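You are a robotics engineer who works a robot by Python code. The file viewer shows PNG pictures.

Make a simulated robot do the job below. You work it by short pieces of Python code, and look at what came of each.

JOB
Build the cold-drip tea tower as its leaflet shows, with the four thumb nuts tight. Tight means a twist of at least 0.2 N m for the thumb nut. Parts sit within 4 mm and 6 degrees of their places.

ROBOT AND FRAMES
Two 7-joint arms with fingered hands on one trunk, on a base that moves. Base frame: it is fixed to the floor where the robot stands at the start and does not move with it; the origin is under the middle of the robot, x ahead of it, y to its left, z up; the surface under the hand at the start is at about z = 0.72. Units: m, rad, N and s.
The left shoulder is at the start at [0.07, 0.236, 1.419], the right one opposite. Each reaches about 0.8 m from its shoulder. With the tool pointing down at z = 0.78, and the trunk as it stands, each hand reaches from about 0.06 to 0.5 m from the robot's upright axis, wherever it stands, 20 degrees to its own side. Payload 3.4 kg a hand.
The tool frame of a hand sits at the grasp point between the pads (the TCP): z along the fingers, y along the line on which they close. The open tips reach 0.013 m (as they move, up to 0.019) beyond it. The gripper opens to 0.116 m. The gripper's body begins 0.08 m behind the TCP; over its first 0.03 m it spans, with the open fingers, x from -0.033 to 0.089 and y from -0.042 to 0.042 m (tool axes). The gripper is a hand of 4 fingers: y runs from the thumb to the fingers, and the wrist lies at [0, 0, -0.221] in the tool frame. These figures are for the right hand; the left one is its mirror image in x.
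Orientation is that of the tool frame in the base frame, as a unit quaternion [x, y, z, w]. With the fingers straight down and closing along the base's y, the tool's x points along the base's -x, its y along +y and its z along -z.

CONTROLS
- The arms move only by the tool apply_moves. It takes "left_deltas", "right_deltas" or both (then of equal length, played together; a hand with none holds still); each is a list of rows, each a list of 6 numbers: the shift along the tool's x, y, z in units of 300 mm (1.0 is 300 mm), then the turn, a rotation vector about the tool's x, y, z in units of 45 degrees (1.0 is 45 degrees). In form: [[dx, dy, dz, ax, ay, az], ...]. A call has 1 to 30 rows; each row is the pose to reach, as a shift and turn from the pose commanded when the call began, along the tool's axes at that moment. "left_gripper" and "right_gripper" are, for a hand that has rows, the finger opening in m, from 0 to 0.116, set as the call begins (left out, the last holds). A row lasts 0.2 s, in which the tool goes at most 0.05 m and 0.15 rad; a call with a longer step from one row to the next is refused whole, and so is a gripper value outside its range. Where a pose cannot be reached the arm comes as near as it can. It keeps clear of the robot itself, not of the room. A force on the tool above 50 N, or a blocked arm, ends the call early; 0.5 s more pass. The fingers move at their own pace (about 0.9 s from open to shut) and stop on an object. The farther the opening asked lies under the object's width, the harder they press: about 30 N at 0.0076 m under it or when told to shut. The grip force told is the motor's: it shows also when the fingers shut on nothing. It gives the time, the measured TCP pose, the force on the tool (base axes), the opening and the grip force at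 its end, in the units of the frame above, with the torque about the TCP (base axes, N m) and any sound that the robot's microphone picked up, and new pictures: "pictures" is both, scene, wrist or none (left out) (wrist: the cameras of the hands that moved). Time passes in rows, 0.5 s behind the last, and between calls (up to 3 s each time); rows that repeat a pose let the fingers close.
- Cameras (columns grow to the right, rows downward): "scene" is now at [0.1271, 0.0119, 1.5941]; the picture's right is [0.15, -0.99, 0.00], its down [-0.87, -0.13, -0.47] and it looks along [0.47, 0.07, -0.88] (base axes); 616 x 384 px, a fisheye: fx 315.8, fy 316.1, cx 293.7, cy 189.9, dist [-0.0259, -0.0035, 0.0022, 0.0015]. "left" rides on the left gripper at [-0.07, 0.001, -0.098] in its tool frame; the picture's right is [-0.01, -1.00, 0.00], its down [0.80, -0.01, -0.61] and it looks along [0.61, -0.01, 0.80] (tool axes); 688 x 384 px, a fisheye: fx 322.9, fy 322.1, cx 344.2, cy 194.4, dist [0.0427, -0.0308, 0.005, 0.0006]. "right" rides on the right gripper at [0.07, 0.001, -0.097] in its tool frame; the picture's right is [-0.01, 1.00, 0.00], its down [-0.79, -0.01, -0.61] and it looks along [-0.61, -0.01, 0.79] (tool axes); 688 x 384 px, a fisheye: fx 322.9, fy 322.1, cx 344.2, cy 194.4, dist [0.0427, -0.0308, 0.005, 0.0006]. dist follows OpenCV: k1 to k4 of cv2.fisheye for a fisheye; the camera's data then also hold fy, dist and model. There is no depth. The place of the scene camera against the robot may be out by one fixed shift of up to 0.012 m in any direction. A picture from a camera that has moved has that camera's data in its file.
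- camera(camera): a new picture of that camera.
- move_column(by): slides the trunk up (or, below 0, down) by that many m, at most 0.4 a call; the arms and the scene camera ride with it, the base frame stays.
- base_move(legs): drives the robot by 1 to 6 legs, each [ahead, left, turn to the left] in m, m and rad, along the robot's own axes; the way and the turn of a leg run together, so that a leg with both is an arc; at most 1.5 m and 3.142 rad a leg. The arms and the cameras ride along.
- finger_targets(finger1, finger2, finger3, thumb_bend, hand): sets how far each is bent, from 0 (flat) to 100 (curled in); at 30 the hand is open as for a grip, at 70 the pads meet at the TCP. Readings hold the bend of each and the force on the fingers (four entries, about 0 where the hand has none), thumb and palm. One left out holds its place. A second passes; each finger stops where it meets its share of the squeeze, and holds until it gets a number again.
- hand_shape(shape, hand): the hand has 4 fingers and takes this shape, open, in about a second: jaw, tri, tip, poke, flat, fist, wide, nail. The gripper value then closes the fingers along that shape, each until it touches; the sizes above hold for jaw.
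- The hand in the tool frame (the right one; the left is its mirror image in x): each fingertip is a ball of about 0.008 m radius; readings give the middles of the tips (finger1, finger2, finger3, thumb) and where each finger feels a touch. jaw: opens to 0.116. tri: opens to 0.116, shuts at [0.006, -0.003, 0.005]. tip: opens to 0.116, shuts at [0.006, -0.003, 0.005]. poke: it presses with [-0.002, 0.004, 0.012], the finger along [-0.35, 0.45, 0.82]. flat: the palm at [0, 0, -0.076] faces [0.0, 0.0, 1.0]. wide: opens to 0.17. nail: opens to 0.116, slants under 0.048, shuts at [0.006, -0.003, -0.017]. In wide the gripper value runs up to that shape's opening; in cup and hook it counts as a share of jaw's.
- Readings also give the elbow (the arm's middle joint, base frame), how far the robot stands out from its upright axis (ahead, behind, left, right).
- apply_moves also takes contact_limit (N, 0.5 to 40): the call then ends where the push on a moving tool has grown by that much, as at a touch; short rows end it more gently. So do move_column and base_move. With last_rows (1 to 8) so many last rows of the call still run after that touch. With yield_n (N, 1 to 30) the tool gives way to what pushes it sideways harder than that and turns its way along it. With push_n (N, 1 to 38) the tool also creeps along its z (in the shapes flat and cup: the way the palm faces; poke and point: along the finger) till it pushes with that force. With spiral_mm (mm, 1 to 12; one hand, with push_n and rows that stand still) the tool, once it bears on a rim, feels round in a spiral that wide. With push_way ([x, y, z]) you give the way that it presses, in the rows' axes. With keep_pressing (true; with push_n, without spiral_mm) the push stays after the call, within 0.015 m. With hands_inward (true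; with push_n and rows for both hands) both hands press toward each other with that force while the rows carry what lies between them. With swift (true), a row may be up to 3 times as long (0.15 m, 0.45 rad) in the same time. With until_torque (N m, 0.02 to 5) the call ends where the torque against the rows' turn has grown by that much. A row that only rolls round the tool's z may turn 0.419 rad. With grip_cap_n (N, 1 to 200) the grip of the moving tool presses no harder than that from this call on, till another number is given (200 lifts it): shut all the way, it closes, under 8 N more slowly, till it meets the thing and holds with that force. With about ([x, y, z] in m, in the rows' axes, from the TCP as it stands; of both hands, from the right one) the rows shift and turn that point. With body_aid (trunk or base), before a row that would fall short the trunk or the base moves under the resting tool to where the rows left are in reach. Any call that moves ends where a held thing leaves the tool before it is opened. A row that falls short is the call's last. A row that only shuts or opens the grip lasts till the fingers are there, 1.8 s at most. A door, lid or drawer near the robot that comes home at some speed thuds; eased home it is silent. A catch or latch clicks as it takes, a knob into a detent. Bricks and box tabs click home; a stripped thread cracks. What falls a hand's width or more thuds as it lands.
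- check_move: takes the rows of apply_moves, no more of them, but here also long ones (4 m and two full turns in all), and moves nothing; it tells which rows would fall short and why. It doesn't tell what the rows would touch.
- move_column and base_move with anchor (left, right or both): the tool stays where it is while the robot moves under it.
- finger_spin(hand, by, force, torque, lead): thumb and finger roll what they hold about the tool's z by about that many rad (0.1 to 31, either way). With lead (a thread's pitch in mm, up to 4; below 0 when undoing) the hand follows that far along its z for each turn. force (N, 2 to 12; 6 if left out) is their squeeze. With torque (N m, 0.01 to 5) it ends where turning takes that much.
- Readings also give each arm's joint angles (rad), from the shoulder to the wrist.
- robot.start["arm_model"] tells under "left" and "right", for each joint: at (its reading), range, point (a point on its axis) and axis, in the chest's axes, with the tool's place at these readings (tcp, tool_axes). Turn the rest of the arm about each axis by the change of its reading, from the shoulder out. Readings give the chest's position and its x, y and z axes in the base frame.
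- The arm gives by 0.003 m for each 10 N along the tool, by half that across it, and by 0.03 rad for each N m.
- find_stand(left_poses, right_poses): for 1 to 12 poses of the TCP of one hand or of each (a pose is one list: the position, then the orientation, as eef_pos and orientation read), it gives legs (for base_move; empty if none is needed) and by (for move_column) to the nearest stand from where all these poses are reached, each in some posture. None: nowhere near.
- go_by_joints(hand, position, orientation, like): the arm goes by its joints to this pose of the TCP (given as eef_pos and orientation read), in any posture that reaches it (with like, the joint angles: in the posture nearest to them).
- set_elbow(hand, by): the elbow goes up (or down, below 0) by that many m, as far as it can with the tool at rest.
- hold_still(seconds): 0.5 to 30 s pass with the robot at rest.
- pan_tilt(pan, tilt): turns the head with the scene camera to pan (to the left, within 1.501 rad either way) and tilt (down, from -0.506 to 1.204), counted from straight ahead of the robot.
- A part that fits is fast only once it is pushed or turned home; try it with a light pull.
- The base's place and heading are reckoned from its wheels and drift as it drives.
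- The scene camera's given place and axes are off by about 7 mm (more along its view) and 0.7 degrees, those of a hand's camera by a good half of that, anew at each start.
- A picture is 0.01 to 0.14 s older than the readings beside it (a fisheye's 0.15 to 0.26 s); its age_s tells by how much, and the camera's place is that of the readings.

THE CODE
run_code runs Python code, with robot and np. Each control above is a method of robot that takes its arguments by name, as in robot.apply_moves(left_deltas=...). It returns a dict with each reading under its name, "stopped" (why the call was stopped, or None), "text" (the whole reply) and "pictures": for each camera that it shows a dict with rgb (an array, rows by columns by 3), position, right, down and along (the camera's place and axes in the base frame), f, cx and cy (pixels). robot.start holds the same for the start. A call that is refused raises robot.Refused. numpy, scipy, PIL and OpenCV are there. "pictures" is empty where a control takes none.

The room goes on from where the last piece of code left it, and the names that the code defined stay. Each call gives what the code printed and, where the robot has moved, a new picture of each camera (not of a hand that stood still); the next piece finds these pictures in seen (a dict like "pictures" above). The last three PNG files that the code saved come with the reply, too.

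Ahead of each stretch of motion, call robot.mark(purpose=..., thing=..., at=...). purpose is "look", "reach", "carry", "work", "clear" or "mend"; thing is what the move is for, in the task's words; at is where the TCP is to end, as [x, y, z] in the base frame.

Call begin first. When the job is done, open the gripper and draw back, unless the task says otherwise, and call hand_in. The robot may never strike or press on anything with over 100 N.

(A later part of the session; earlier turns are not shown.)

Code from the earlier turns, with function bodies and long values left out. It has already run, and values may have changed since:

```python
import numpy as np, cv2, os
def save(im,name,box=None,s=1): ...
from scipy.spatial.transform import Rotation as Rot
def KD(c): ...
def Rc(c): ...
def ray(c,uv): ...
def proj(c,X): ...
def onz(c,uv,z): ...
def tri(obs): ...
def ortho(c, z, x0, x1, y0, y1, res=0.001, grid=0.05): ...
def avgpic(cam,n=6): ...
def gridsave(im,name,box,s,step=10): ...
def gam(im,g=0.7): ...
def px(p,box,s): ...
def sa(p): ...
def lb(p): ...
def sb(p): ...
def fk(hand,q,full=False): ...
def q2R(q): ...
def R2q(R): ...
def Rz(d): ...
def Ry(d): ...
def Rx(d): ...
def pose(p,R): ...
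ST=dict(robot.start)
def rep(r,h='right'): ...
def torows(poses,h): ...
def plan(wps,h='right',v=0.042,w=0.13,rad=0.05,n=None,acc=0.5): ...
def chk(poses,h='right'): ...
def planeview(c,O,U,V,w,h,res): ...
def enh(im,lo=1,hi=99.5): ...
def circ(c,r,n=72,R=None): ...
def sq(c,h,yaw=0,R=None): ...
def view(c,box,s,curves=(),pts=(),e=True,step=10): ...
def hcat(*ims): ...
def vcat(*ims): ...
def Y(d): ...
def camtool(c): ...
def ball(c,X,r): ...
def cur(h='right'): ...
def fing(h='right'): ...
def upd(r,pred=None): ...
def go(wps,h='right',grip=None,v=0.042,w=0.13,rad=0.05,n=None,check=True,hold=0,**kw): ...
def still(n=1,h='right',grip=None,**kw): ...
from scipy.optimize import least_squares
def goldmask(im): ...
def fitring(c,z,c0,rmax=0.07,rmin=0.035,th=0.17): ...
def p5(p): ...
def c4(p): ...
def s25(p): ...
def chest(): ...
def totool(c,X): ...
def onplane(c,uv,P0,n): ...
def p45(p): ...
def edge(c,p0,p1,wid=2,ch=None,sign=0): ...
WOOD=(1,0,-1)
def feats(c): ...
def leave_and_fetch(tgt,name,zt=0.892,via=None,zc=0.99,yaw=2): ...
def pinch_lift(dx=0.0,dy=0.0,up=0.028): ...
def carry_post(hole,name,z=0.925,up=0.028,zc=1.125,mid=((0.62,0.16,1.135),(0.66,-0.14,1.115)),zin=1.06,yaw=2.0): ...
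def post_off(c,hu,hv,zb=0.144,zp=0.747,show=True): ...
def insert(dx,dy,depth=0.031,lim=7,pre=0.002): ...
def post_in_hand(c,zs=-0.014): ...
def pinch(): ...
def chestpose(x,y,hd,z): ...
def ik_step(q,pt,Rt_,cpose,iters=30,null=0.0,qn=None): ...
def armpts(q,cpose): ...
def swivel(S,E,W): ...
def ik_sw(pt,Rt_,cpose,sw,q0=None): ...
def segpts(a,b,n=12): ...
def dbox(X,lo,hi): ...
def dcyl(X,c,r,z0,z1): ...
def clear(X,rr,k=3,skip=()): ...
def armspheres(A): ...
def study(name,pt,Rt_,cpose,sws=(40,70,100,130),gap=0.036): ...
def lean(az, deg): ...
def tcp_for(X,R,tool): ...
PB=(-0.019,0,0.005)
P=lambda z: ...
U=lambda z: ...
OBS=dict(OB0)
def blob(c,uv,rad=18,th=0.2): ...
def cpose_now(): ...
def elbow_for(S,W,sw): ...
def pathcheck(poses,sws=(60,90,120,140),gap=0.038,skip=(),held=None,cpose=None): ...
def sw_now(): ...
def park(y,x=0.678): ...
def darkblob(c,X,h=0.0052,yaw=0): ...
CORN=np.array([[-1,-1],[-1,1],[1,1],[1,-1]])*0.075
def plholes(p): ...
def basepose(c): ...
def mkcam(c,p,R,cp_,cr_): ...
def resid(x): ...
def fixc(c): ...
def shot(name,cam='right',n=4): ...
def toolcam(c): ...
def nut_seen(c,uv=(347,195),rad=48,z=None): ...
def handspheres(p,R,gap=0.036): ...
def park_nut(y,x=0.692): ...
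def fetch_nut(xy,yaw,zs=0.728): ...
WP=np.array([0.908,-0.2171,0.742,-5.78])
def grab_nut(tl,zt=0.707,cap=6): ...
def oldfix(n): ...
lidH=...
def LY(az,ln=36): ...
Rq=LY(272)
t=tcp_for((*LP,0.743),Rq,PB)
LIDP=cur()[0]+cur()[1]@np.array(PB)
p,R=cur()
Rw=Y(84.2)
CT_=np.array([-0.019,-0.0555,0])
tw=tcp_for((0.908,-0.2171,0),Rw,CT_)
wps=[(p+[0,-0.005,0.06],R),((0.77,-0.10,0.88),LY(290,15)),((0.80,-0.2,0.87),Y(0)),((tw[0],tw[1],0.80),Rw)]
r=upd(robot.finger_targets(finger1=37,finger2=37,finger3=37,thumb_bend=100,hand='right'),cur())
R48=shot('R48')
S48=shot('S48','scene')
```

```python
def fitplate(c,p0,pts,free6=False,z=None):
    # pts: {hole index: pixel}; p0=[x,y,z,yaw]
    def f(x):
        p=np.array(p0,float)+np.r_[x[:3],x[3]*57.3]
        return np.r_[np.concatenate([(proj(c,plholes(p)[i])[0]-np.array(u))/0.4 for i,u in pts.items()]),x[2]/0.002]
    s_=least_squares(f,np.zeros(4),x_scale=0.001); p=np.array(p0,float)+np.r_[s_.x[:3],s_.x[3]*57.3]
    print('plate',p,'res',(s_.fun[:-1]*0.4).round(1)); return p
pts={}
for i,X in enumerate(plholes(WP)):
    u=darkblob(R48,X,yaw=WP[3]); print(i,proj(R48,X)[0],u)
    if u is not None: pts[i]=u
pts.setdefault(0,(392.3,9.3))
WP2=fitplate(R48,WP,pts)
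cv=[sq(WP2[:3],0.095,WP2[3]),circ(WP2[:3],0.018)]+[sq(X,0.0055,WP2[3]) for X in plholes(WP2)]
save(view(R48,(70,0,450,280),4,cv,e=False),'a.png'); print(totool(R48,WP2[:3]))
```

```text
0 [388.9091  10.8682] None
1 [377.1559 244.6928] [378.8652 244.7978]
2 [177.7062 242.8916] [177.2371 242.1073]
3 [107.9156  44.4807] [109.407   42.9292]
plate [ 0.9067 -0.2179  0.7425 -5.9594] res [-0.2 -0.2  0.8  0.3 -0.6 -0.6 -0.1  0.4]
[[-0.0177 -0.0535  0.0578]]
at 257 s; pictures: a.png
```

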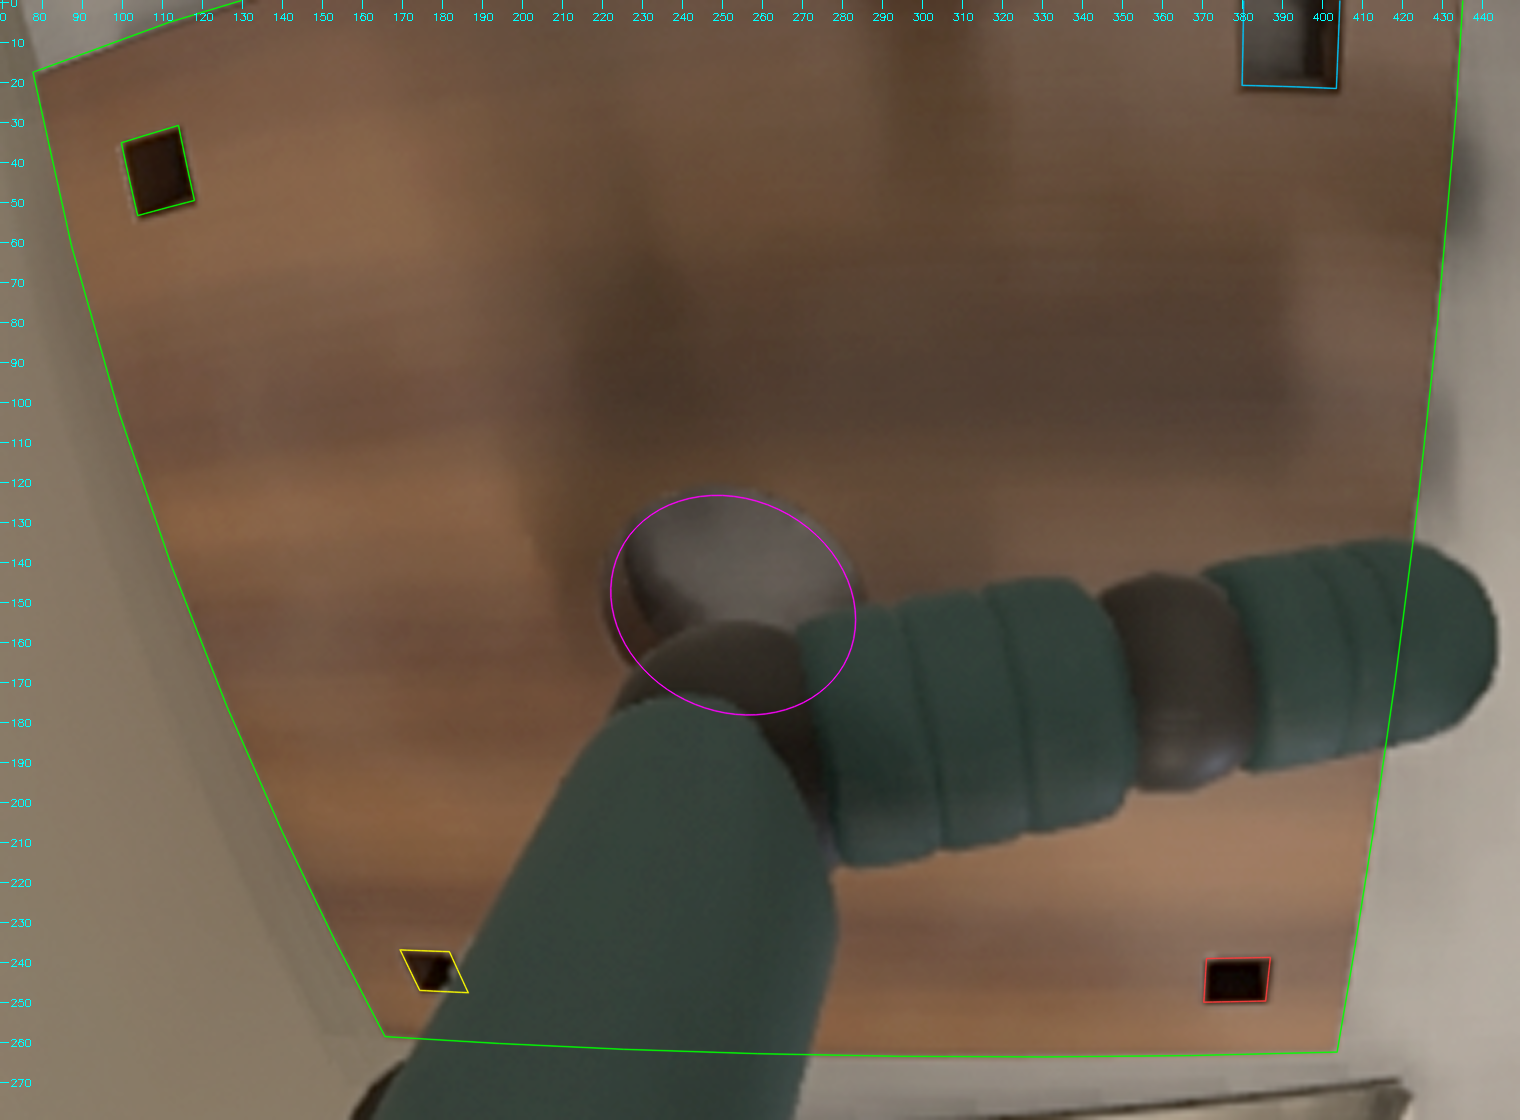

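```python
p,R=cur(); Rw=Y(84.1); tw=tcp_for(WP2[:3],Rw,(-0.019,-0.056,0))
r=go([((tw[0],tw[1],0.78),Rw),((tw[0],tw[1],0.762),Rw)],v=0.015)
r=go([((tw[0],tw[1],0.7365),Rw)],v=0.004,contact_limit=2.5); fing(); sw_now()
if cur()[0][2]<0.740:
    r=upd(robot.finger_targets(finger1=53,finger2=53,finger3=53,hand='right'),cur()); rep(r); fing()
R49=shot('R49')
```

```text
stopped None | p [ 0.8489 -0.231   0.7613] rv [ 0.  -0.  84.3] F [-0.8, -0.4, -0.8] T [-0.03, 0.0, 0.0] gap 0.0261 grip 0.0 elbow [0.5822, -0.2527, 1.1335] t 258.8
stopped None | p [ 0.8493 -0.2309  0.7367] rv [-0.1  0.1 84. ] F [-0.6, 0.0, 0.3] T [-0.01, 0.0, -0.01] gap 0.0261 grip 0.0 elbow [0.59, -0.2291, 1.1195] t 261.3
{'right_finger_gap': 0.0261, 'right_shape': 'fingers', 'right_bend': [37.0, 37.0, 37.0, 100.0], 'right_finger forces': [0.0, 0.0, 0.0, 0.0, 0.0, 0.1], 'right_fingertips': [[0.0198, 0.0559, 0.005], [-0.0191, 0.0549, 0.0052], [-0.0188, -0.0554, 0.0054], [0.0186, 0.0254, -0.0221]], 'right_touch': [None, [-0.0196, 0.0089, 0.0035], [-0.0205, -0.009, 0.0028], None]}
swivel 101 d 0.560 arm postFL 0.091 back 0.132 leaflet 0.135 [0.815, 0.941, -1.295, 0.724, 1.546, -1.019, -2.922]
stopped None | p [ 0.8493 -0.2309  0.7368] rv [-0.1  0.2 84. ] F [-0.1, 0.0, -0.2] T [0.0, -0.05, 0.04] gap 0.0145 grip 12.5 elbow [0.5887, -0.2341, 1.118] t 262.5
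{'right_finger_gap': 0.0145, 'right_shape': 'fingers', 'right_bend': [53.0, 52.0, 41.0, 100.0], 'right_finger forces': [6.4, 6.6, 12.8, 0.1, 0.0, 0.0], 'right_fingertips': [[0.019, 0.0329, 0.0066], [-0.0184, 0.0335, 0.0068], [-0.0194, -0.0511, 0.0048], [0.0186, 0.0254, -0.0221]], 'right_touch': [[0.0182, 0.029, 0.001], [-0.0189, 0.0299, 0.0004], [-0.0177, -0.046, -0.0004], None]}
at 263 s; pictures: scene, right
```

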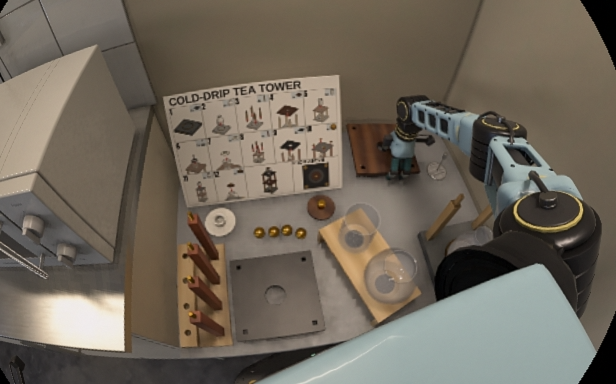

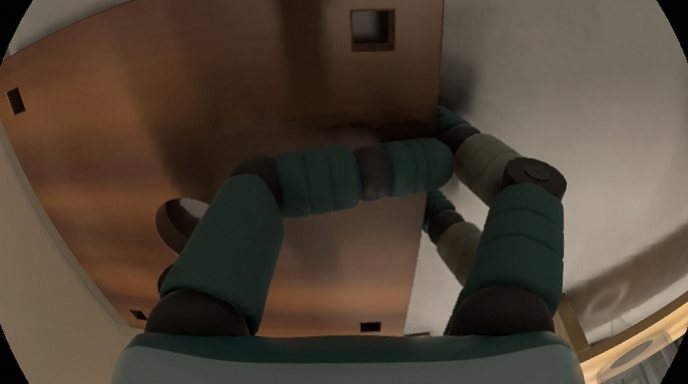

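```python
robot.mark(purpose='carry',thing='wooden shelf',at=[0.606,-0.315,0.911])
r=upd(robot.move_column(by=0.03)); rep(r); fing(); R50=shot('R50',n=6); S50=shot('S50','scene')
def cornerspx(c,poly,ch=None,L=5,wid=None):
    out=[]
    for i in range(len(poly)):
        a,b=np.array(poly[i],float),np.array(poly[(i+1)%len(poly)],float); d=(b-a)/np.linalg.norm(b-a); nn=np.array([-d[1],d[0]]); m=(a+b)/2
        out.append(edge(c,m-L*nn,m+L*nn,wid or np.linalg.norm(b-a)*0.3,ch))
    return out
save(hcat(view(R50,(335,0,460,70),8,e=True),view(R50,(0,45,45,125),7,e=True)),'a.png')
save(hcat(view(R50,(345,290,430,340),8,e=True),view(R50,(100,285,165,335),8,e=True)),'b.png')
```

```text
stopped None | p [ 0.85   -0.2304  0.7678] rv [-0.   0.6 84. ] F [0.4, 0.4, -1.6] T [-0.1, 0.09, -0.02] gap 0.0152 grip 13.3 elbow [0.5881, -0.2321, 1.1473] t 263.8
{'right_finger_gap': 0.0152, 'right_shape': 'fingers', 'right_bend': [49.0, 49.0, 45.0, 100.0], 'right_finger forces': [5.2, 6.4, 9.2, 0.0, 5.5, 0.1], 'right_fingertips': [[0.0184, 0.0378, 0.005], [-0.0195, 0.0384, 0.0045], [-0.0188, -0.0436, 0.0059], [0.0186, 0.0254, -0.0221]], 'right_touch': [[0.019, 0.035, -0.0027], [-0.0195, 0.0358, -0.008], [-0.0181, -0.0392, 0.0014], [0.0138, 0.0293, -0.0151]]}
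at 264 s; pictures: scene, right, left, a.png, b.png
```

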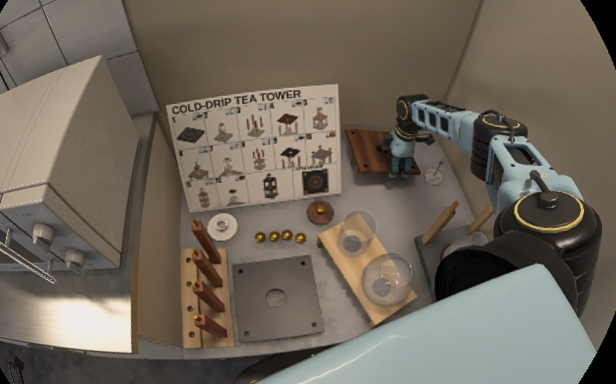

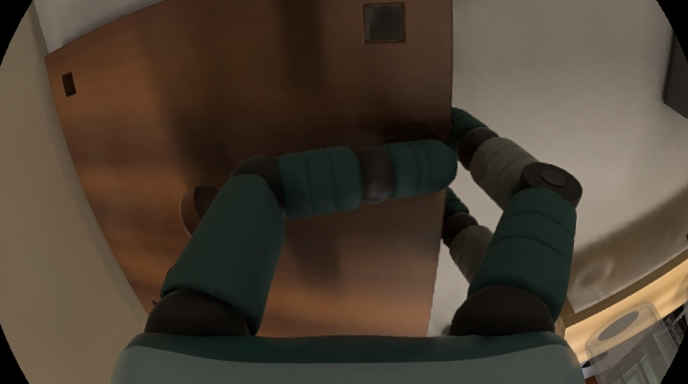

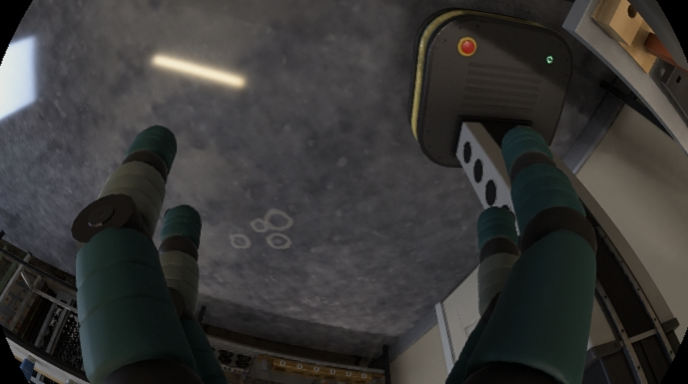

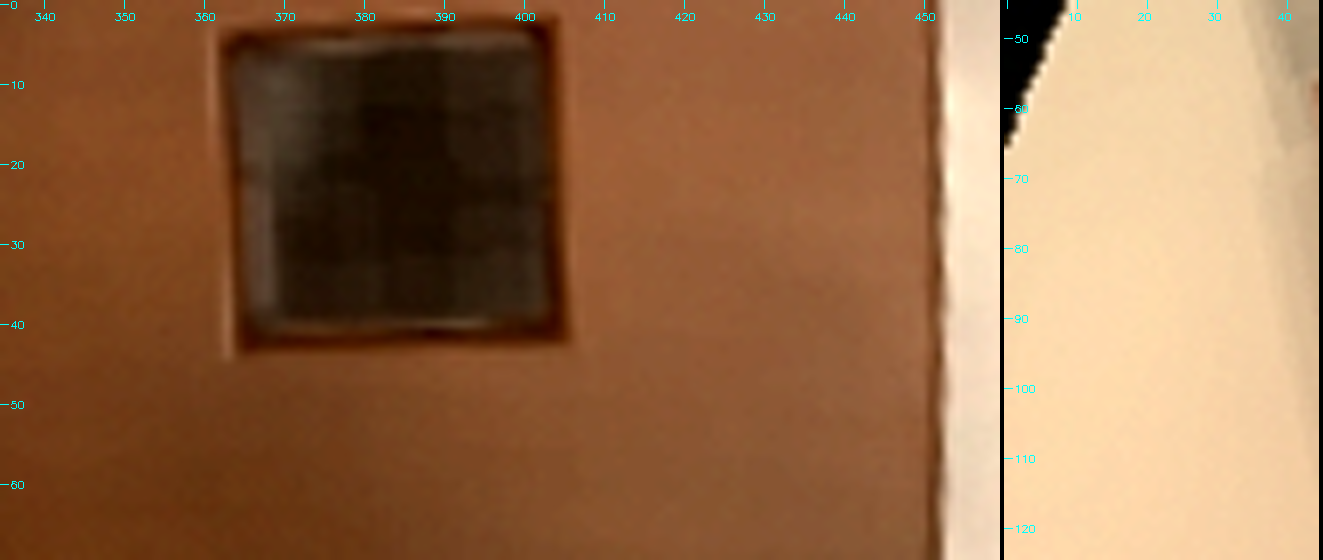

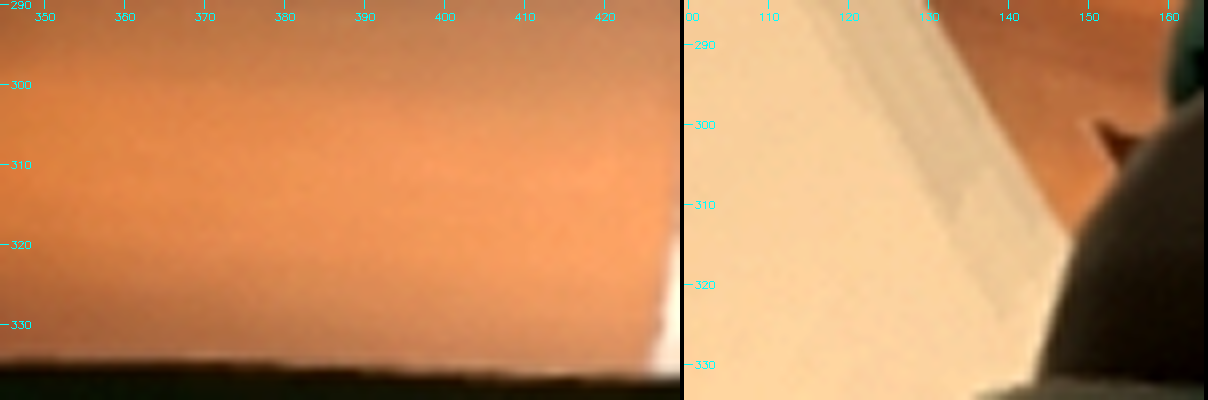

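```python
def pose6(x): return np.array(x[:3]),Rot.from_rotvec(x[3:6]).as_matrix()
def fit6(c,p0,R0_,pts,lines=(),show=True):
    # pts: [(model xyz, pixel)], lines: [(A,B,pixel)]
    def f(x):
        p=p0+x[:3]; R=Rot.from_rotvec(x[3:]).as_matrix()@R0_
        r=[proj(c,p+R@np.array(m,float))[0]-np.array(u) for m,u in pts]
        for A,B,u in lines:
            A_=p+R@np.array(A,float)-c['position'];B_=p+R@np.array(B,float)-c['position']; n=np.cross(A_,B_); n/=np.linalg.norm(n)
            r.append([322*(ray(c,u)[0]@n)])
        return np.concatenate(r)
    s_=least_squares(f,np.zeros(6),x_scale=[0.001]*3+[0.01]*3); p=p0+s_.x[:3]; R=Rot.from_rotvec(s_.x[3:]).as_matrix()@R0_
    sd=np.sqrt(np.diag(np.linalg.inv(s_.jac.T@s_.jac)))*0.5
    if show: print('p',p,'euler zyx',Rot.from_matrix(R).as_euler('ZYX',degrees=True).round(2),'sd',sd[:3],np.degrees(sd[3:]).round(2),'res',s_.fun.round(1))
    return p,R
h=0.0057;a=0.075;e_=0.095
print([ (m,proj(R49,WP2[:3]+[0.009,0,0]+Rz(WP2[3])@np.array(m))[0].round(0)) for m in [(-a-h,-a-h,0),(-a+h,-a-h,0),(-a+h,-a+h,0),(-a-h,-a+h,0),(a,-a,0),(a,a,0),(-a,a,0)]])
pw,Rw_=fit6(R50,WP2[:3]+[0,0,0.03],Rz(WP2[3]),[((-a-h,-a-h,0),(403.5,2)),((-a+h,-a-h,0),(362.5,3.5)),((-a+h,-a+h,0),(364.5,43.5)),((-a-h,-a+h,0),(405.3,42)),((a,-a,0),(68.5,84)),((a+h,a-h,0),(151,299.5)),((e_,-e_,0),(45.5,56.5))],
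   [((-e_,-e_,0),(-e_,e_,0),(451.5,20)),((-e_,-e_,0),(-e_,e_,0),(426.5,328)),((e_,-e_,0),(e_,e_,0),(130,287)),((e_,-e_,0),(e_,e_,0),(147,313))])
print('corners z',[(pw+Rw_@np.array([sx*e_,sy*e_,-0.012])).round(4) for sx in(-1,1) for sy in(-1,1)])
cv=[sq(pw,e_,R=Rw_),circ(pw,0.019,R=Rw_)]+[sq(pw+Rw_@np.r_[k,0],h,R=Rw_) for k in CORN]
save(view(R50,(0,0,600,340),2.5,cv,e=False),'a.png'); save(view(S50,(330,100,460,200),8,cv,e=False),'b.png')
```

```text
[((-0.0807, -0.0807, 0), array([402.,  14.])), ((-0.0693, -0.0807, 0), array([361.,  13.])), ((-0.0693, -0.0693, 0), array([361.,  53.])), ((-0.0807, -0.0693, 0), array([401.,  53.])), ((0.075, -0.075, 0), array([15., 94.])), ((0.075, 0.075, 0), array([135., 312.])), ((-0.075, 0.075, 0), array([368., 327.]))]
p [ 0.9103 -0.2142  0.7651] euler zyx [-1.53 10.74  7.86] sd [0.0001 0.0001 0.0003] [0.13 0.21 0.05] res [-1.2  1.1  0.2  1.2  0.6 -1.  -1.4 -0.6  0.4 -0.1 -0.9  0.2 -0.9 -0.8  1.2  1.4  1.1 -0. ]
corners z [array([ 0.8099, -0.3041,  0.7584]), array([ 0.8197, -0.116 ,  0.7839]), array([ 0.9965, -0.3091,  0.723 ]), array([ 1.0063, -0.121 ,  0.7485])]
at 264 s; pictures: a.png, b.png
```

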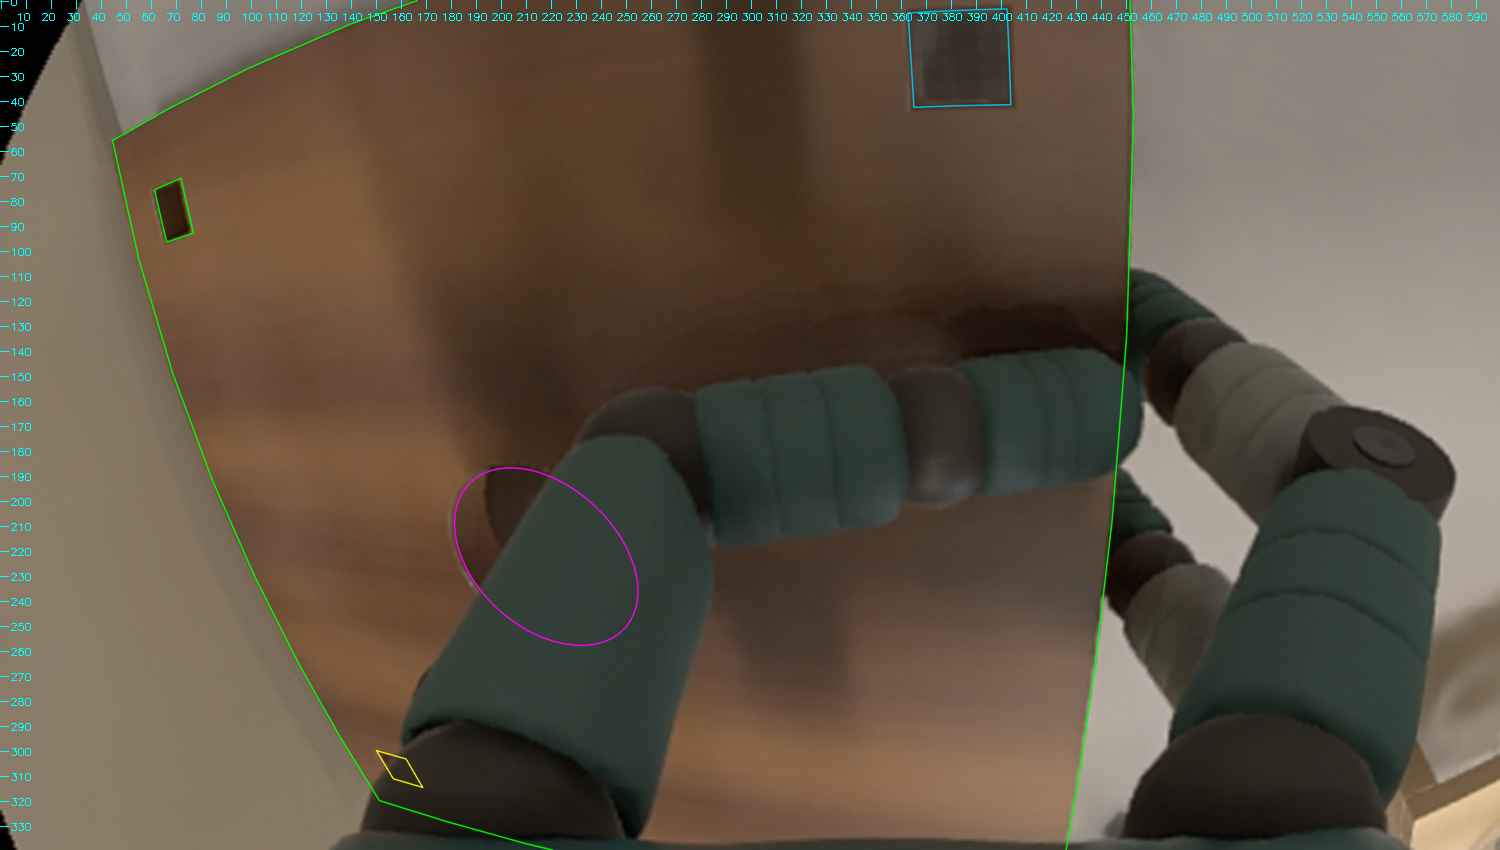

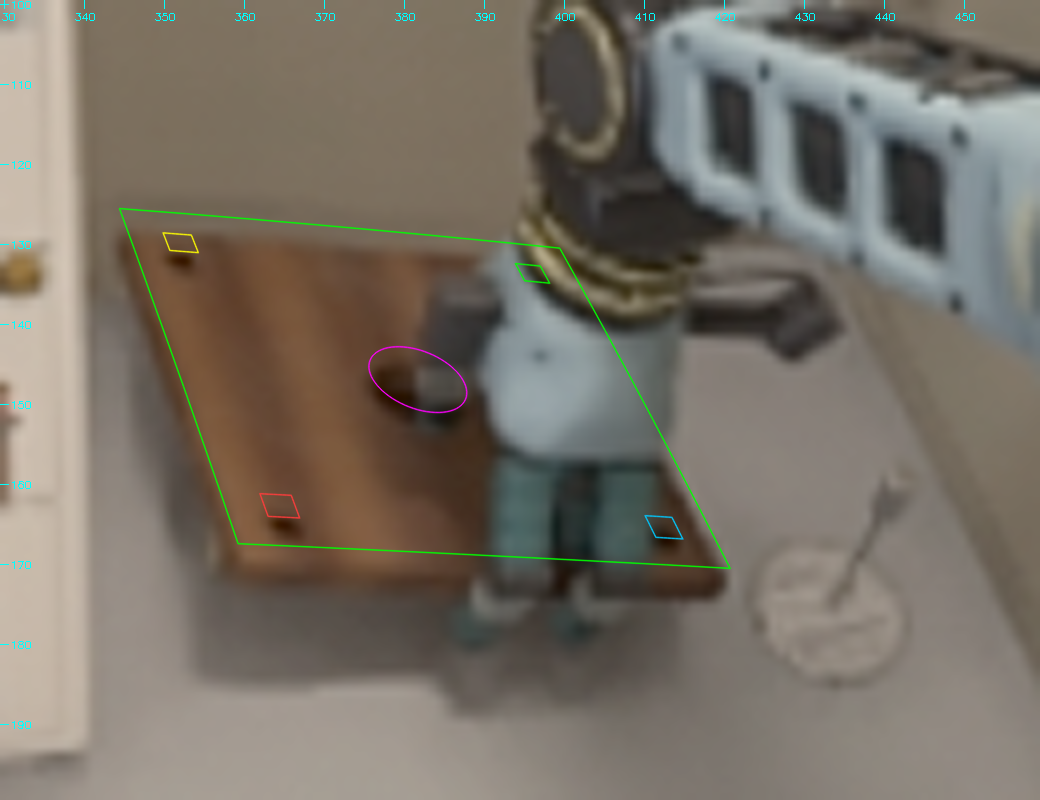

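```python
robot.mark(purpose='mend',thing='wooden shelf',at=[0.85,-0.23,0.742])
p,R=cur()
r=go([((p[0],p[1],0.741),Rw)],v=0.004,contact_limit=8); fing()
r=upd(robot.finger_targets(finger1=38,finger2=38,finger3=38,hand='right'),cur()); rep(r); fing(); R51=shot('R51',n=6)
cv=[sq(WP2[:3],0.095,WP2[3]),circ(WP2[:3],0.019)]+[sq(X,0.0057,WP2[3]) for X in plholes(WP2)]
save(view(R51,(0,0,600,340),2.5,cv,e=False),'a.png')
```

```text
stopped None | p [ 0.8495 -0.2305  0.7413] rv [-0.2 -0.2 84. ] F [-0.6, -1.1, 0.7] T [-0.09, -0.16, -0.07] gap 0.0135 grip 12.2 elbow [0.591, -0.2112, 1.1329] t 266.3
{'right_finger_gap': 0.0135, 'right_shape': 'fingers', 'right_bend': [51.0, 49.0, 43.0, 100.0], 'right_finger forces': [3.8, 6.4, 9.0, 0.1, 5.0, 0.0], 'right_fingertips': [[0.0189, 0.0349, 0.0058], [-0.0195, 0.0378, 0.006], [-0.0186, -0.0464, 0.0047], [0.0187, 0.0226, -0.0214]], 'right_touch': [[0.018, 0.0312, -0.0012], [-0.019, 0.0338, -0.0021], [-0.019, -0.0413, 0.0031], [0.0146, 0.0295, -0.0118]]}
stopped None | p [ 0.8493 -0.2303  0.7416] rv [-0.3 -0.3 84. ] F [0.6, -0.4, 0.1] T [-0.04, 0.03, -0.01] gap 0.0251 grip 0.1 elbow [0.5928, -0.2094, 1.134] t 267.7
{'right_finger_gap': 0.0251, 'right_shape': 'fingers', 'right_bend': [38.0, 38.0, 38.0, 100.0], 'right_finger forces': [0.0, 0.1, 0.1, 0.1, 0.0, 0.1], 'right_fingertips': [[0.0184, 0.055, 0.0035], [-0.019, 0.0555, 0.0043], [-0.0187, -0.0541, 0.0054], [0.0179, 0.0249, -0.0219]], 'right_touch': [[0.018, 0.0312, -0.0012], [-0.019, 0.0338, -0.0021], [-0.019, -0.0413, 0.0031], [0.0146, 0.0295, -0.0118]]}
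at 268 s; pictures: scene, right, a.png
```

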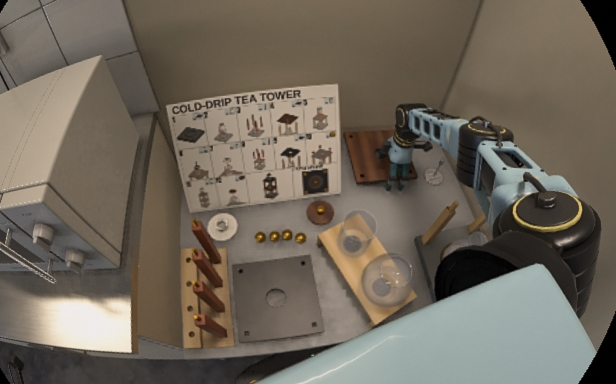

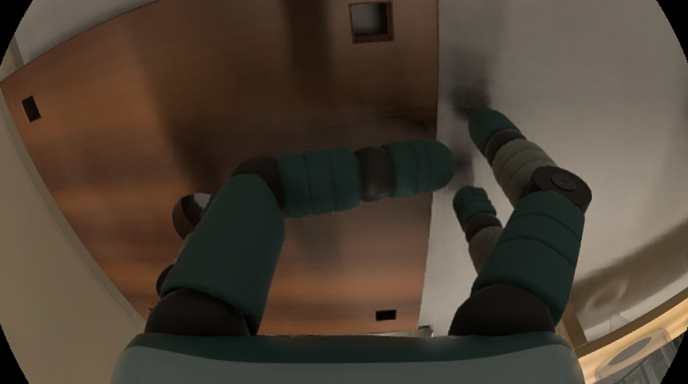

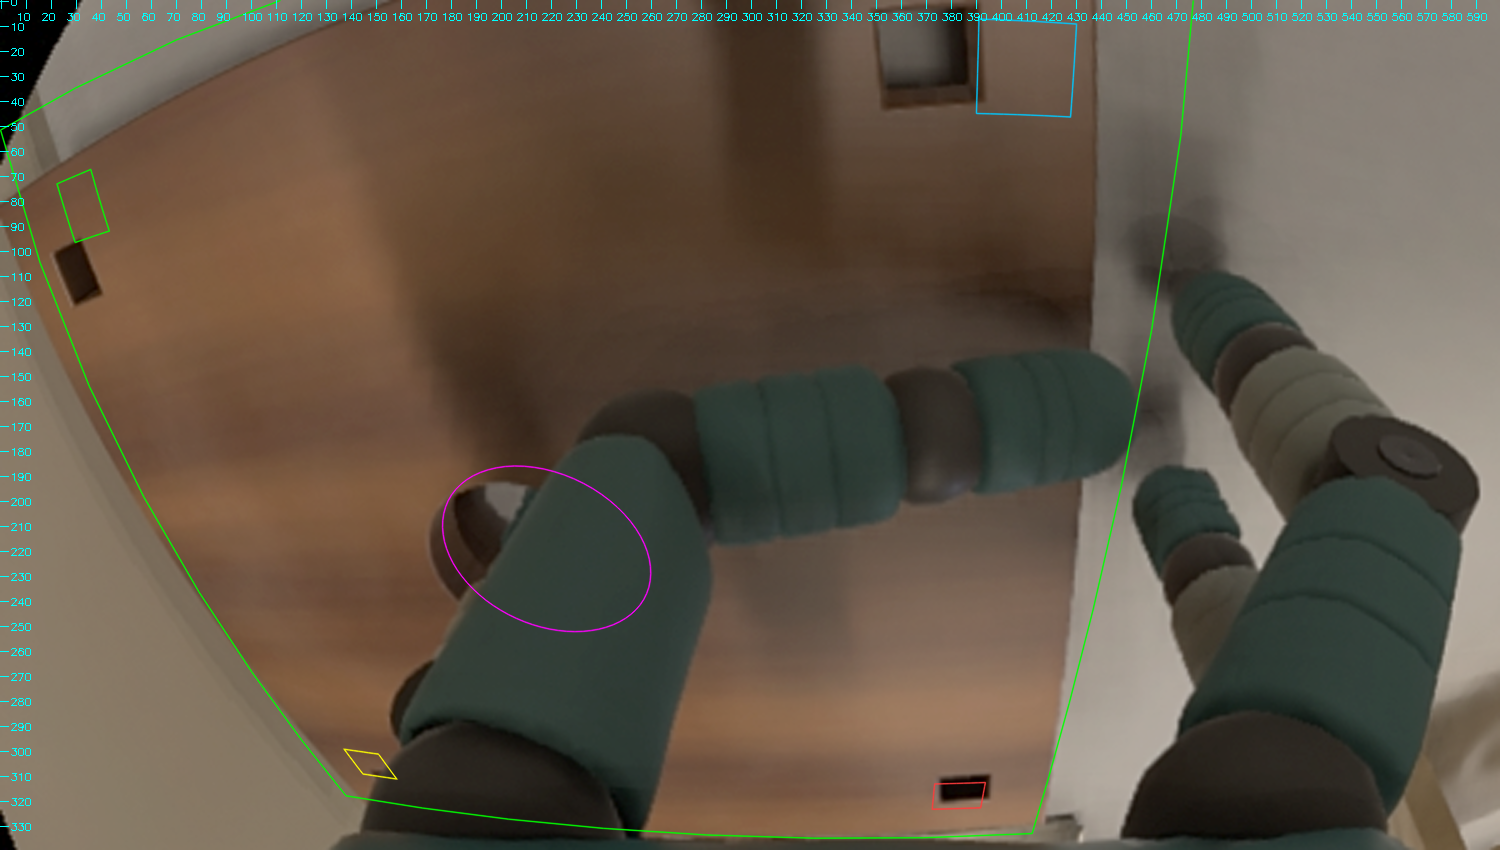

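```python
save(hcat(view(R51,(335,0,450,60),8,e=True),view(R51,(0,70,60,130),8,e=True)),'b.png')
u1=darkblob(R51,onz(R51,[(385,315)],0.742)[0]); u3=darkblob(R51,onz(R51,[(31,108.5)],0.742)[0]); print(u1,u3)
pw,Rw_=fit6(R51,WP2[:3],Rz(0),[((-a-h,-a-h,0),(391.5,1)),((-a+h,-a-h,0),(349.3,4)),((-a+h,-a+h,0),(352.3,42.8)),((-a-h,-a+h,0),(393.3,40)),((a,-a,0),(31,108.5)),((-a,a,0),(385,315))],
   [((-e_,-e_,0),(-e_,e_,0),tuple(edge(R51,(432,20),(444,20),5))),((-e_,-e_,0),(-e_,e_,0),tuple(edge(R51,(414,310),(426,310),2))),((e_,-e_,0),(e_,e_,0),tuple(edge(R51,(50,198),(62,190),2,WOOD))),((e_,-e_,0),(e_,e_,0),tuple(edge(R51,(122,308),(132,299),2,WOOD))),((-e_,-e_,0),(e_,-e_,0),tuple(edge(R51,(96,14),(100,25),2,WOOD)))])
print('corners z',[(pw+Rw_@np.array([sx*e_,sy*e_,-0.012])).round(4) for sx in(-1,1) for sy in(-1,1)])
cv=[sq(pw,e_,R=Rw_),circ(pw,0.019,R=Rw_)]+[sq(pw+Rw_@np.r_[k,0],h,R=Rw_) for k in CORN]
save(view(R51,(0,0,600,340),2.5,cv,e=False),'a.png'); S51=shot('S51','scene'); save(view(S51,(330,100,460,200),8,e=False),'c.png')
```

```text
[385.4218 314.7367] [ 30.671  108.5227]
p [ 0.9119 -0.2134  0.7412] euler zyx [-1.15  0.4  -0.16] sd [0.0001 0.0001 0.0002] [0.15 0.14 0.06] res [-1.7  0.9  0.5  0.7  1.3 -0.4 -1.2 -0.4 -0.7 -0.1  0.3  0.1  0.7  0.6  0.3  0.3 -0.8]
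corners z [array([ 0.8149, -0.3065,  0.7302]), array([ 0.8187, -0.1166,  0.7296]), array([ 1.0049, -0.3103,  0.7288]), array([ 1.0087, -0.1203,  0.7283])]
at 268 s; pictures: b.png, a.png, c.png
```

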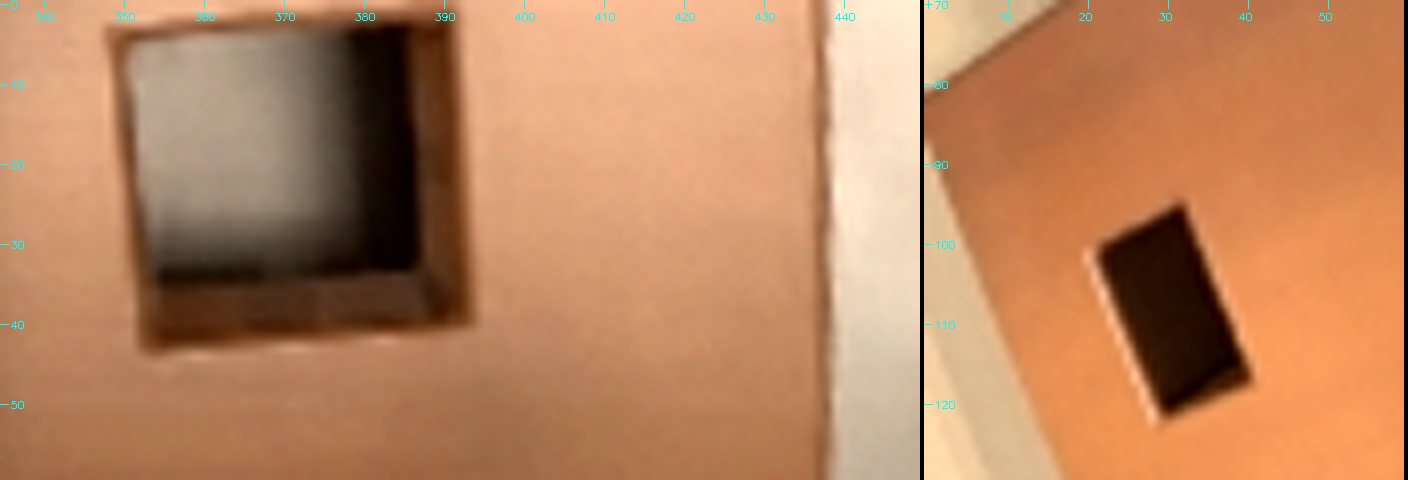

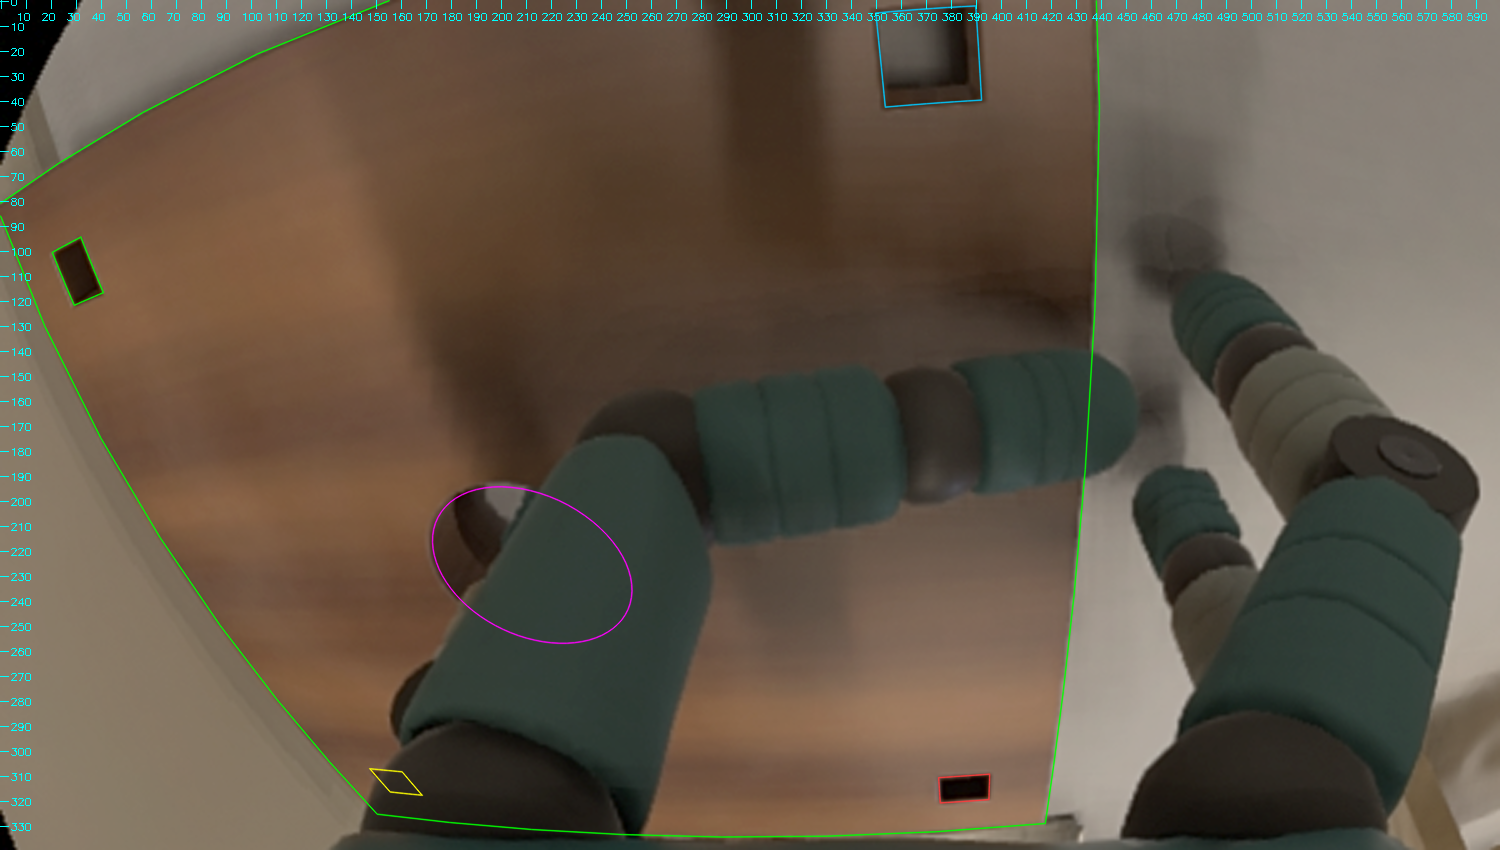

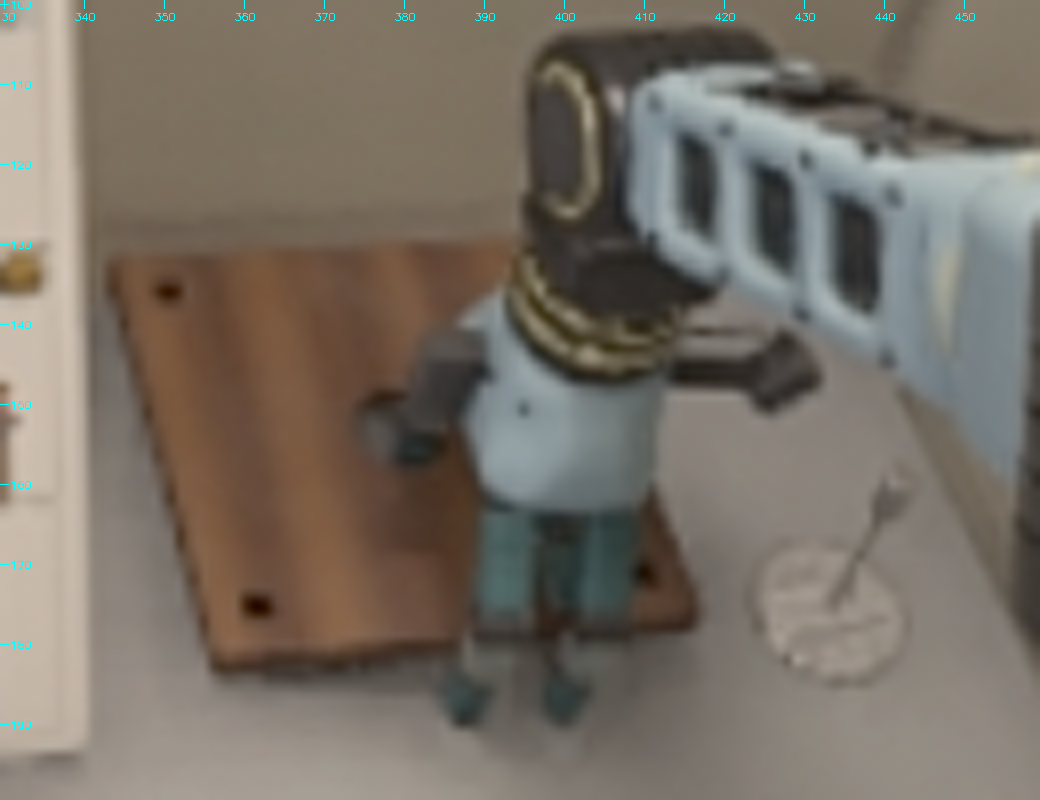

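```python
p,R=cur(); print(totool(R51,pw))
r=go([(p+R@np.array([-0.001,-0.003,0])+[0,0,0.0008],R)],grip_cap_n=200)
r=upd(robot.finger_targets(finger1=49,finger2=47,finger3=55,hand='right'),cur()); rep(r); fing(); R52=shot('R52',n=6)
def plate_fit(c,p0,R0_,h=0.006,show=True,extra=()):
    # edge-based fit of the held plate: near hole's four sides, outline, oblique holes
    p,R=p0,R0_
    for it,L in enumerate((9,4,2.5)):
        lines=[];pts=[]
        def vis(u): return 6<u[0]<682 and 3.5<u[1]<326 and np.hypot(u[0]-344,u[1]-194)<352 and not HM[int(u[1]),int(u[0])]
        def add(A,B,t,wid,ch,sg):
            A=np.array(A,float);B=np.array(B,float); M=A+(B-A)*t; u=proj(c,p+R@M)[0]; u2=proj(c,p+R@(M+(B-A)*0.01))[0]
            if not vis(u): return
            d=(u2-u)/np.linalg.norm(u2-u); nn=np.array([-d[1],d[0]]); ui=proj(c,p+R@(M*0.98))[0]
            if (ui-u)@nn<0: nn=-nn
            lines.append((A,B,tuple(edge(c,u-L*nn,u+L*nn,wid,ch,sg))))
        cs=[(-e_,-e_,0),(e_,-e_,0),(e_,e_,0),(-e_,e_,0)]
        for i in range(4):
            for t in np.linspace(0.04,0.96,16): add(cs[i],cs[(i+1)%4],t,3,PCH,PSG)
        def f(x):
            pp=p+x[:3]; RR=Rot.from_rotvec(x[3:]).as_matrix()@R; r=[]
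            for A,B,u in lines:
                n=np.cross(pp+RR@A-c['position'],pp+RR@B-c['position']); r.append(322*(ray(c,u)[0]@n)/np.linalg.norm(n))
            for m,u in extra: r+=list(proj(c,pp+RR@np.array(m,float))[0]-np.array(u))
            return np.array(r)
        s_=least_squares(f,np.zeros(6),x_scale=[0.001]*3+[0.01]*3,loss='soft_l1',f_scale=0.5); p=p+s_.x[:3]; R=Rot.from_rotvec(s_.x[3:]).as_matrix()@R
    if show:
        sd=np.sqrt(np.diag(np.linalg.inv(s_.jac.T@s_.jac)))*0.5
        print('plate p',p,'ZYX',Rot.from_matrix(R).as_euler('ZYX',degrees=True).round(2),'n',len(lines),'med res %.2f'%np.median(abs(s_.fun)),'sd',sd[:3],np.degrees(sd[3:]).round(2),'| in tool',totool(c,p)[0])
    return p,R
def handmask(c):
    im=c['rgb'].astype(float); m=((im[...,1]-im[...,0])>4).astype(np.uint8)
    m=cv2.morphologyEx(m,cv2.MORPH_CLOSE,np.ones((35,35),np.uint8)); return cv2.dilate(m,np.ones((25,25),np.uint8))>0
PCH,PSG=WOOD,1
HM=handmask(R51); pw,Rw_=plate_fit(R51,pw,Rw_)
HM=handmask(R52); pw2,Rw2=plate_fit(R52,pw,Rw_)
def plate_curves(p,R,r=0.019,h=0.006): return [sq(p,e_,R=R),circ(p,r,R=R)]+[sq(p+R@np.r_[k,0],h,R=R) for k in CORN]
save(view(R52,(0,0,600,340),2.5,plate_curves(pw2,Rw2),e=False),'a.png')
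```

```text
[[-0.0233 -0.0605  0.0008]]
Traceback (most recent call last):
  File "code86", line 3, in <module>
    r=go([(p+R@np.array([-0.001,-0.003,0])+[0,0,0.0008],R)],grip_cap_n=200)
  File "code14", line 20, in go
    if 'fall short: row' in t: raise RuntimeError(t)
                               ^^^^^^^^^^^^^^^^^^^^^
RuntimeError: right hand would fall short: row 1 (row 1: joint 7 at its end (1 is at the shoulder); short by 0.004 m and 0.0 rad; another posture of the arm reaches the last pose; with body_aid the robot looks for a place from which the rows are in reach)
at 268 s; pictures: scene
```

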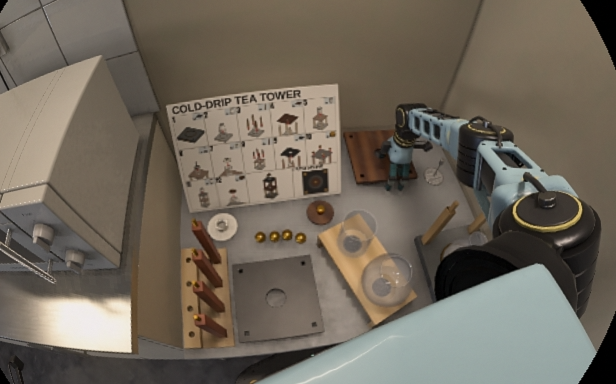

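```python
p,R=cur()
r=go([(p+[0,0,0.0008],R)],grip_cap_n=200,check=False)
r=upd(robot.finger_targets(finger1=50.5,finger2=48.5,finger3=55,hand='right'),cur()); rep(r); fing(); R52=shot('R52',n=6)
def plate_fit(c,p0,R0_,show=True,extra=(),Ls=(9,4,2.5)):
    p,R=p0,R0_; HM=handmask(c)
    for it,L in enumerate(Ls):
        lines=[]
        def vis(u): return 8<u[0]<680 and 5<u[1]<326 and np.hypot(u[0]-344,u[1]-194)<350 and not HM[int(u[1]),int(u[0])]
        def add(A,B,t,wid,ch,sg):
            A=np.array(A,float);B=np.array(B,float); M=A+(B-A)*t; u=proj(c,p+R@M)[0]; u2=proj(c,p+R@(M+(B-A)*0.01))[0]
            if not vis(u): return
            d=(u2-u)/np.linalg.norm(u2-u); nn=np.array([-d[1],d[0]]); ui=proj(c,p+R@(M*0.98))[0]
            if (ui-u)@nn<0: nn=-nn
            lines.append((A,B,tuple(edge(c,u-L*nn,u+L*nn,wid,ch,sg))))
        cs=[(-e_,-e_,0),(e_,-e_,0),(e_,e_,0),(-e_,e_,0)]
        for i in range(4):
            for t in np.linspace(0.04,0.96,24): add(cs[i],cs[(i+1)%4],t,3,PCH,PSG)
        ex_=list(extra)
        if it>0:
            for k in CORN:
                u0=proj(c,p+R@np.r_[k,0])[0]
                if not vis(u0) or abs(u0[0]-344)+abs(u0[1]-30)<120: continue
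                u=darkblob(c,p+R@np.r_[k,0],0.006,Rot.from_matrix(R).as_euler('ZYX',degrees=True)[0])
                if u is not None and np.linalg.norm(u-u0)<6: ex_.append((np.r_[k,0],u))
        def f(x):
            pp=p+x[:3]; RR=Rot.from_rotvec(x[3:]).as_matrix()@R; r=[]
            for A,B,u in lines:
                n=np.cross(pp+RR@A-c['position'],pp+RR@B-c['position']); r.append(322*(ray(c,u)[0]@n)/np.linalg.norm(n))
            for m,u in ex_: r+=list(1.5*(proj(c,pp+RR@np.array(m,float))[0]-np.array(u)))
            return np.r_[r,x[:3]/0.01,x[3:]/0.1]
        s_=least_squares(f,np.zeros(6),x_scale=[0.001]*3+[0.01]*3,loss='soft_l1',f_scale=0.5); p=p+s_.x[:3]; R=Rot.from_rotvec(s_.x[3:]).as_matrix()@R
    if show:
        print('plate p',p,'ZYX',Rot.from_matrix(R).as_euler('ZYX',degrees=True).round(2),'n',len(lines),len(ex_),'med res %.2f'%np.median(abs(s_.fun)),'| in tool',totool(c,p)[0])
    return p,R
def handmask(c):
    im=c['rgb'].astype(float); m=((im[...,1]-im[...,0])>4).astype(np.uint8)
    m=cv2.morphologyEx(m,cv2.MORPH_CLOSE,np.ones((35,35),np.uint8)); return cv2.dilate(m,np.ones((25,25),np.uint8))>0
PCH,PSG=WOOD,1
pw,Rw_=plate_fit(R51,pw,Rw_)
pw2,Rw2=plate_fit(R52,pw,Rw_)
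def plate_curves(p,R,r=0.019,h=0.006): return [sq(p,e_,R=R),circ(p,r,R=R)]+[sq(p+R@np.r_[k,0],h,R=R) for k in CORN]
save(view(R52,(0,0,600,340),2.5,plate_curves(pw2,Rw2),e=False),'a.png')
```

```text
stopped None | p [ 0.8491 -0.2303  0.7421] rv [-0.4 -0.4 84. ] F [0.0, 0.3, 0.7] T [-0.01, 0.0, 0.02] gap 0.0251 grip 0.0 elbow [0.5928, -0.2094, 1.134] t 268.1
stopped None | p [ 0.8495 -0.2306  0.7421] rv [-0.5 -0.5 84. ] F [0.0, 0.3, 0.4] T [0.0, -0.06, -0.06] gap 0.0172 grip 9.3 elbow [0.5928, -0.2094, 1.134] t 268.9
{'right_finger_gap': 0.0172, 'right_shape': 'fingers', 'right_bend': [47.0, 44.0, 46.0, 100.0], 'right_finger forces': [4.6, 4.9, 9.1, 0.1, 0.0, 0.0], 'right_fingertips': [[0.0192, 0.042, 0.0055], [-0.0185, 0.0449, 0.0038], [-0.0193, -0.0422, 0.0067], [0.0179, 0.0249, -0.0219]], 'right_touch': [[0.0183, 0.0362, 0.005], [-0.0191, 0.0389, 0.004], [-0.0185, -0.0368, 0.0059], None]}
plate p [ 0.9122 -0.213   0.7408] ZYX [-1.27  0.12 -0.07] n 53 2 med res 0.10 | in tool [-0.0237 -0.0607  0.0012]
plate p [ 0.9022 -0.2134  0.7336] ZYX [-0.25 -7.31  0.54] n 56 1 med res 0.25 | in tool [-0.0226 -0.0506  0.0091]
at 269 s; pictures: scene, right, a.png
```

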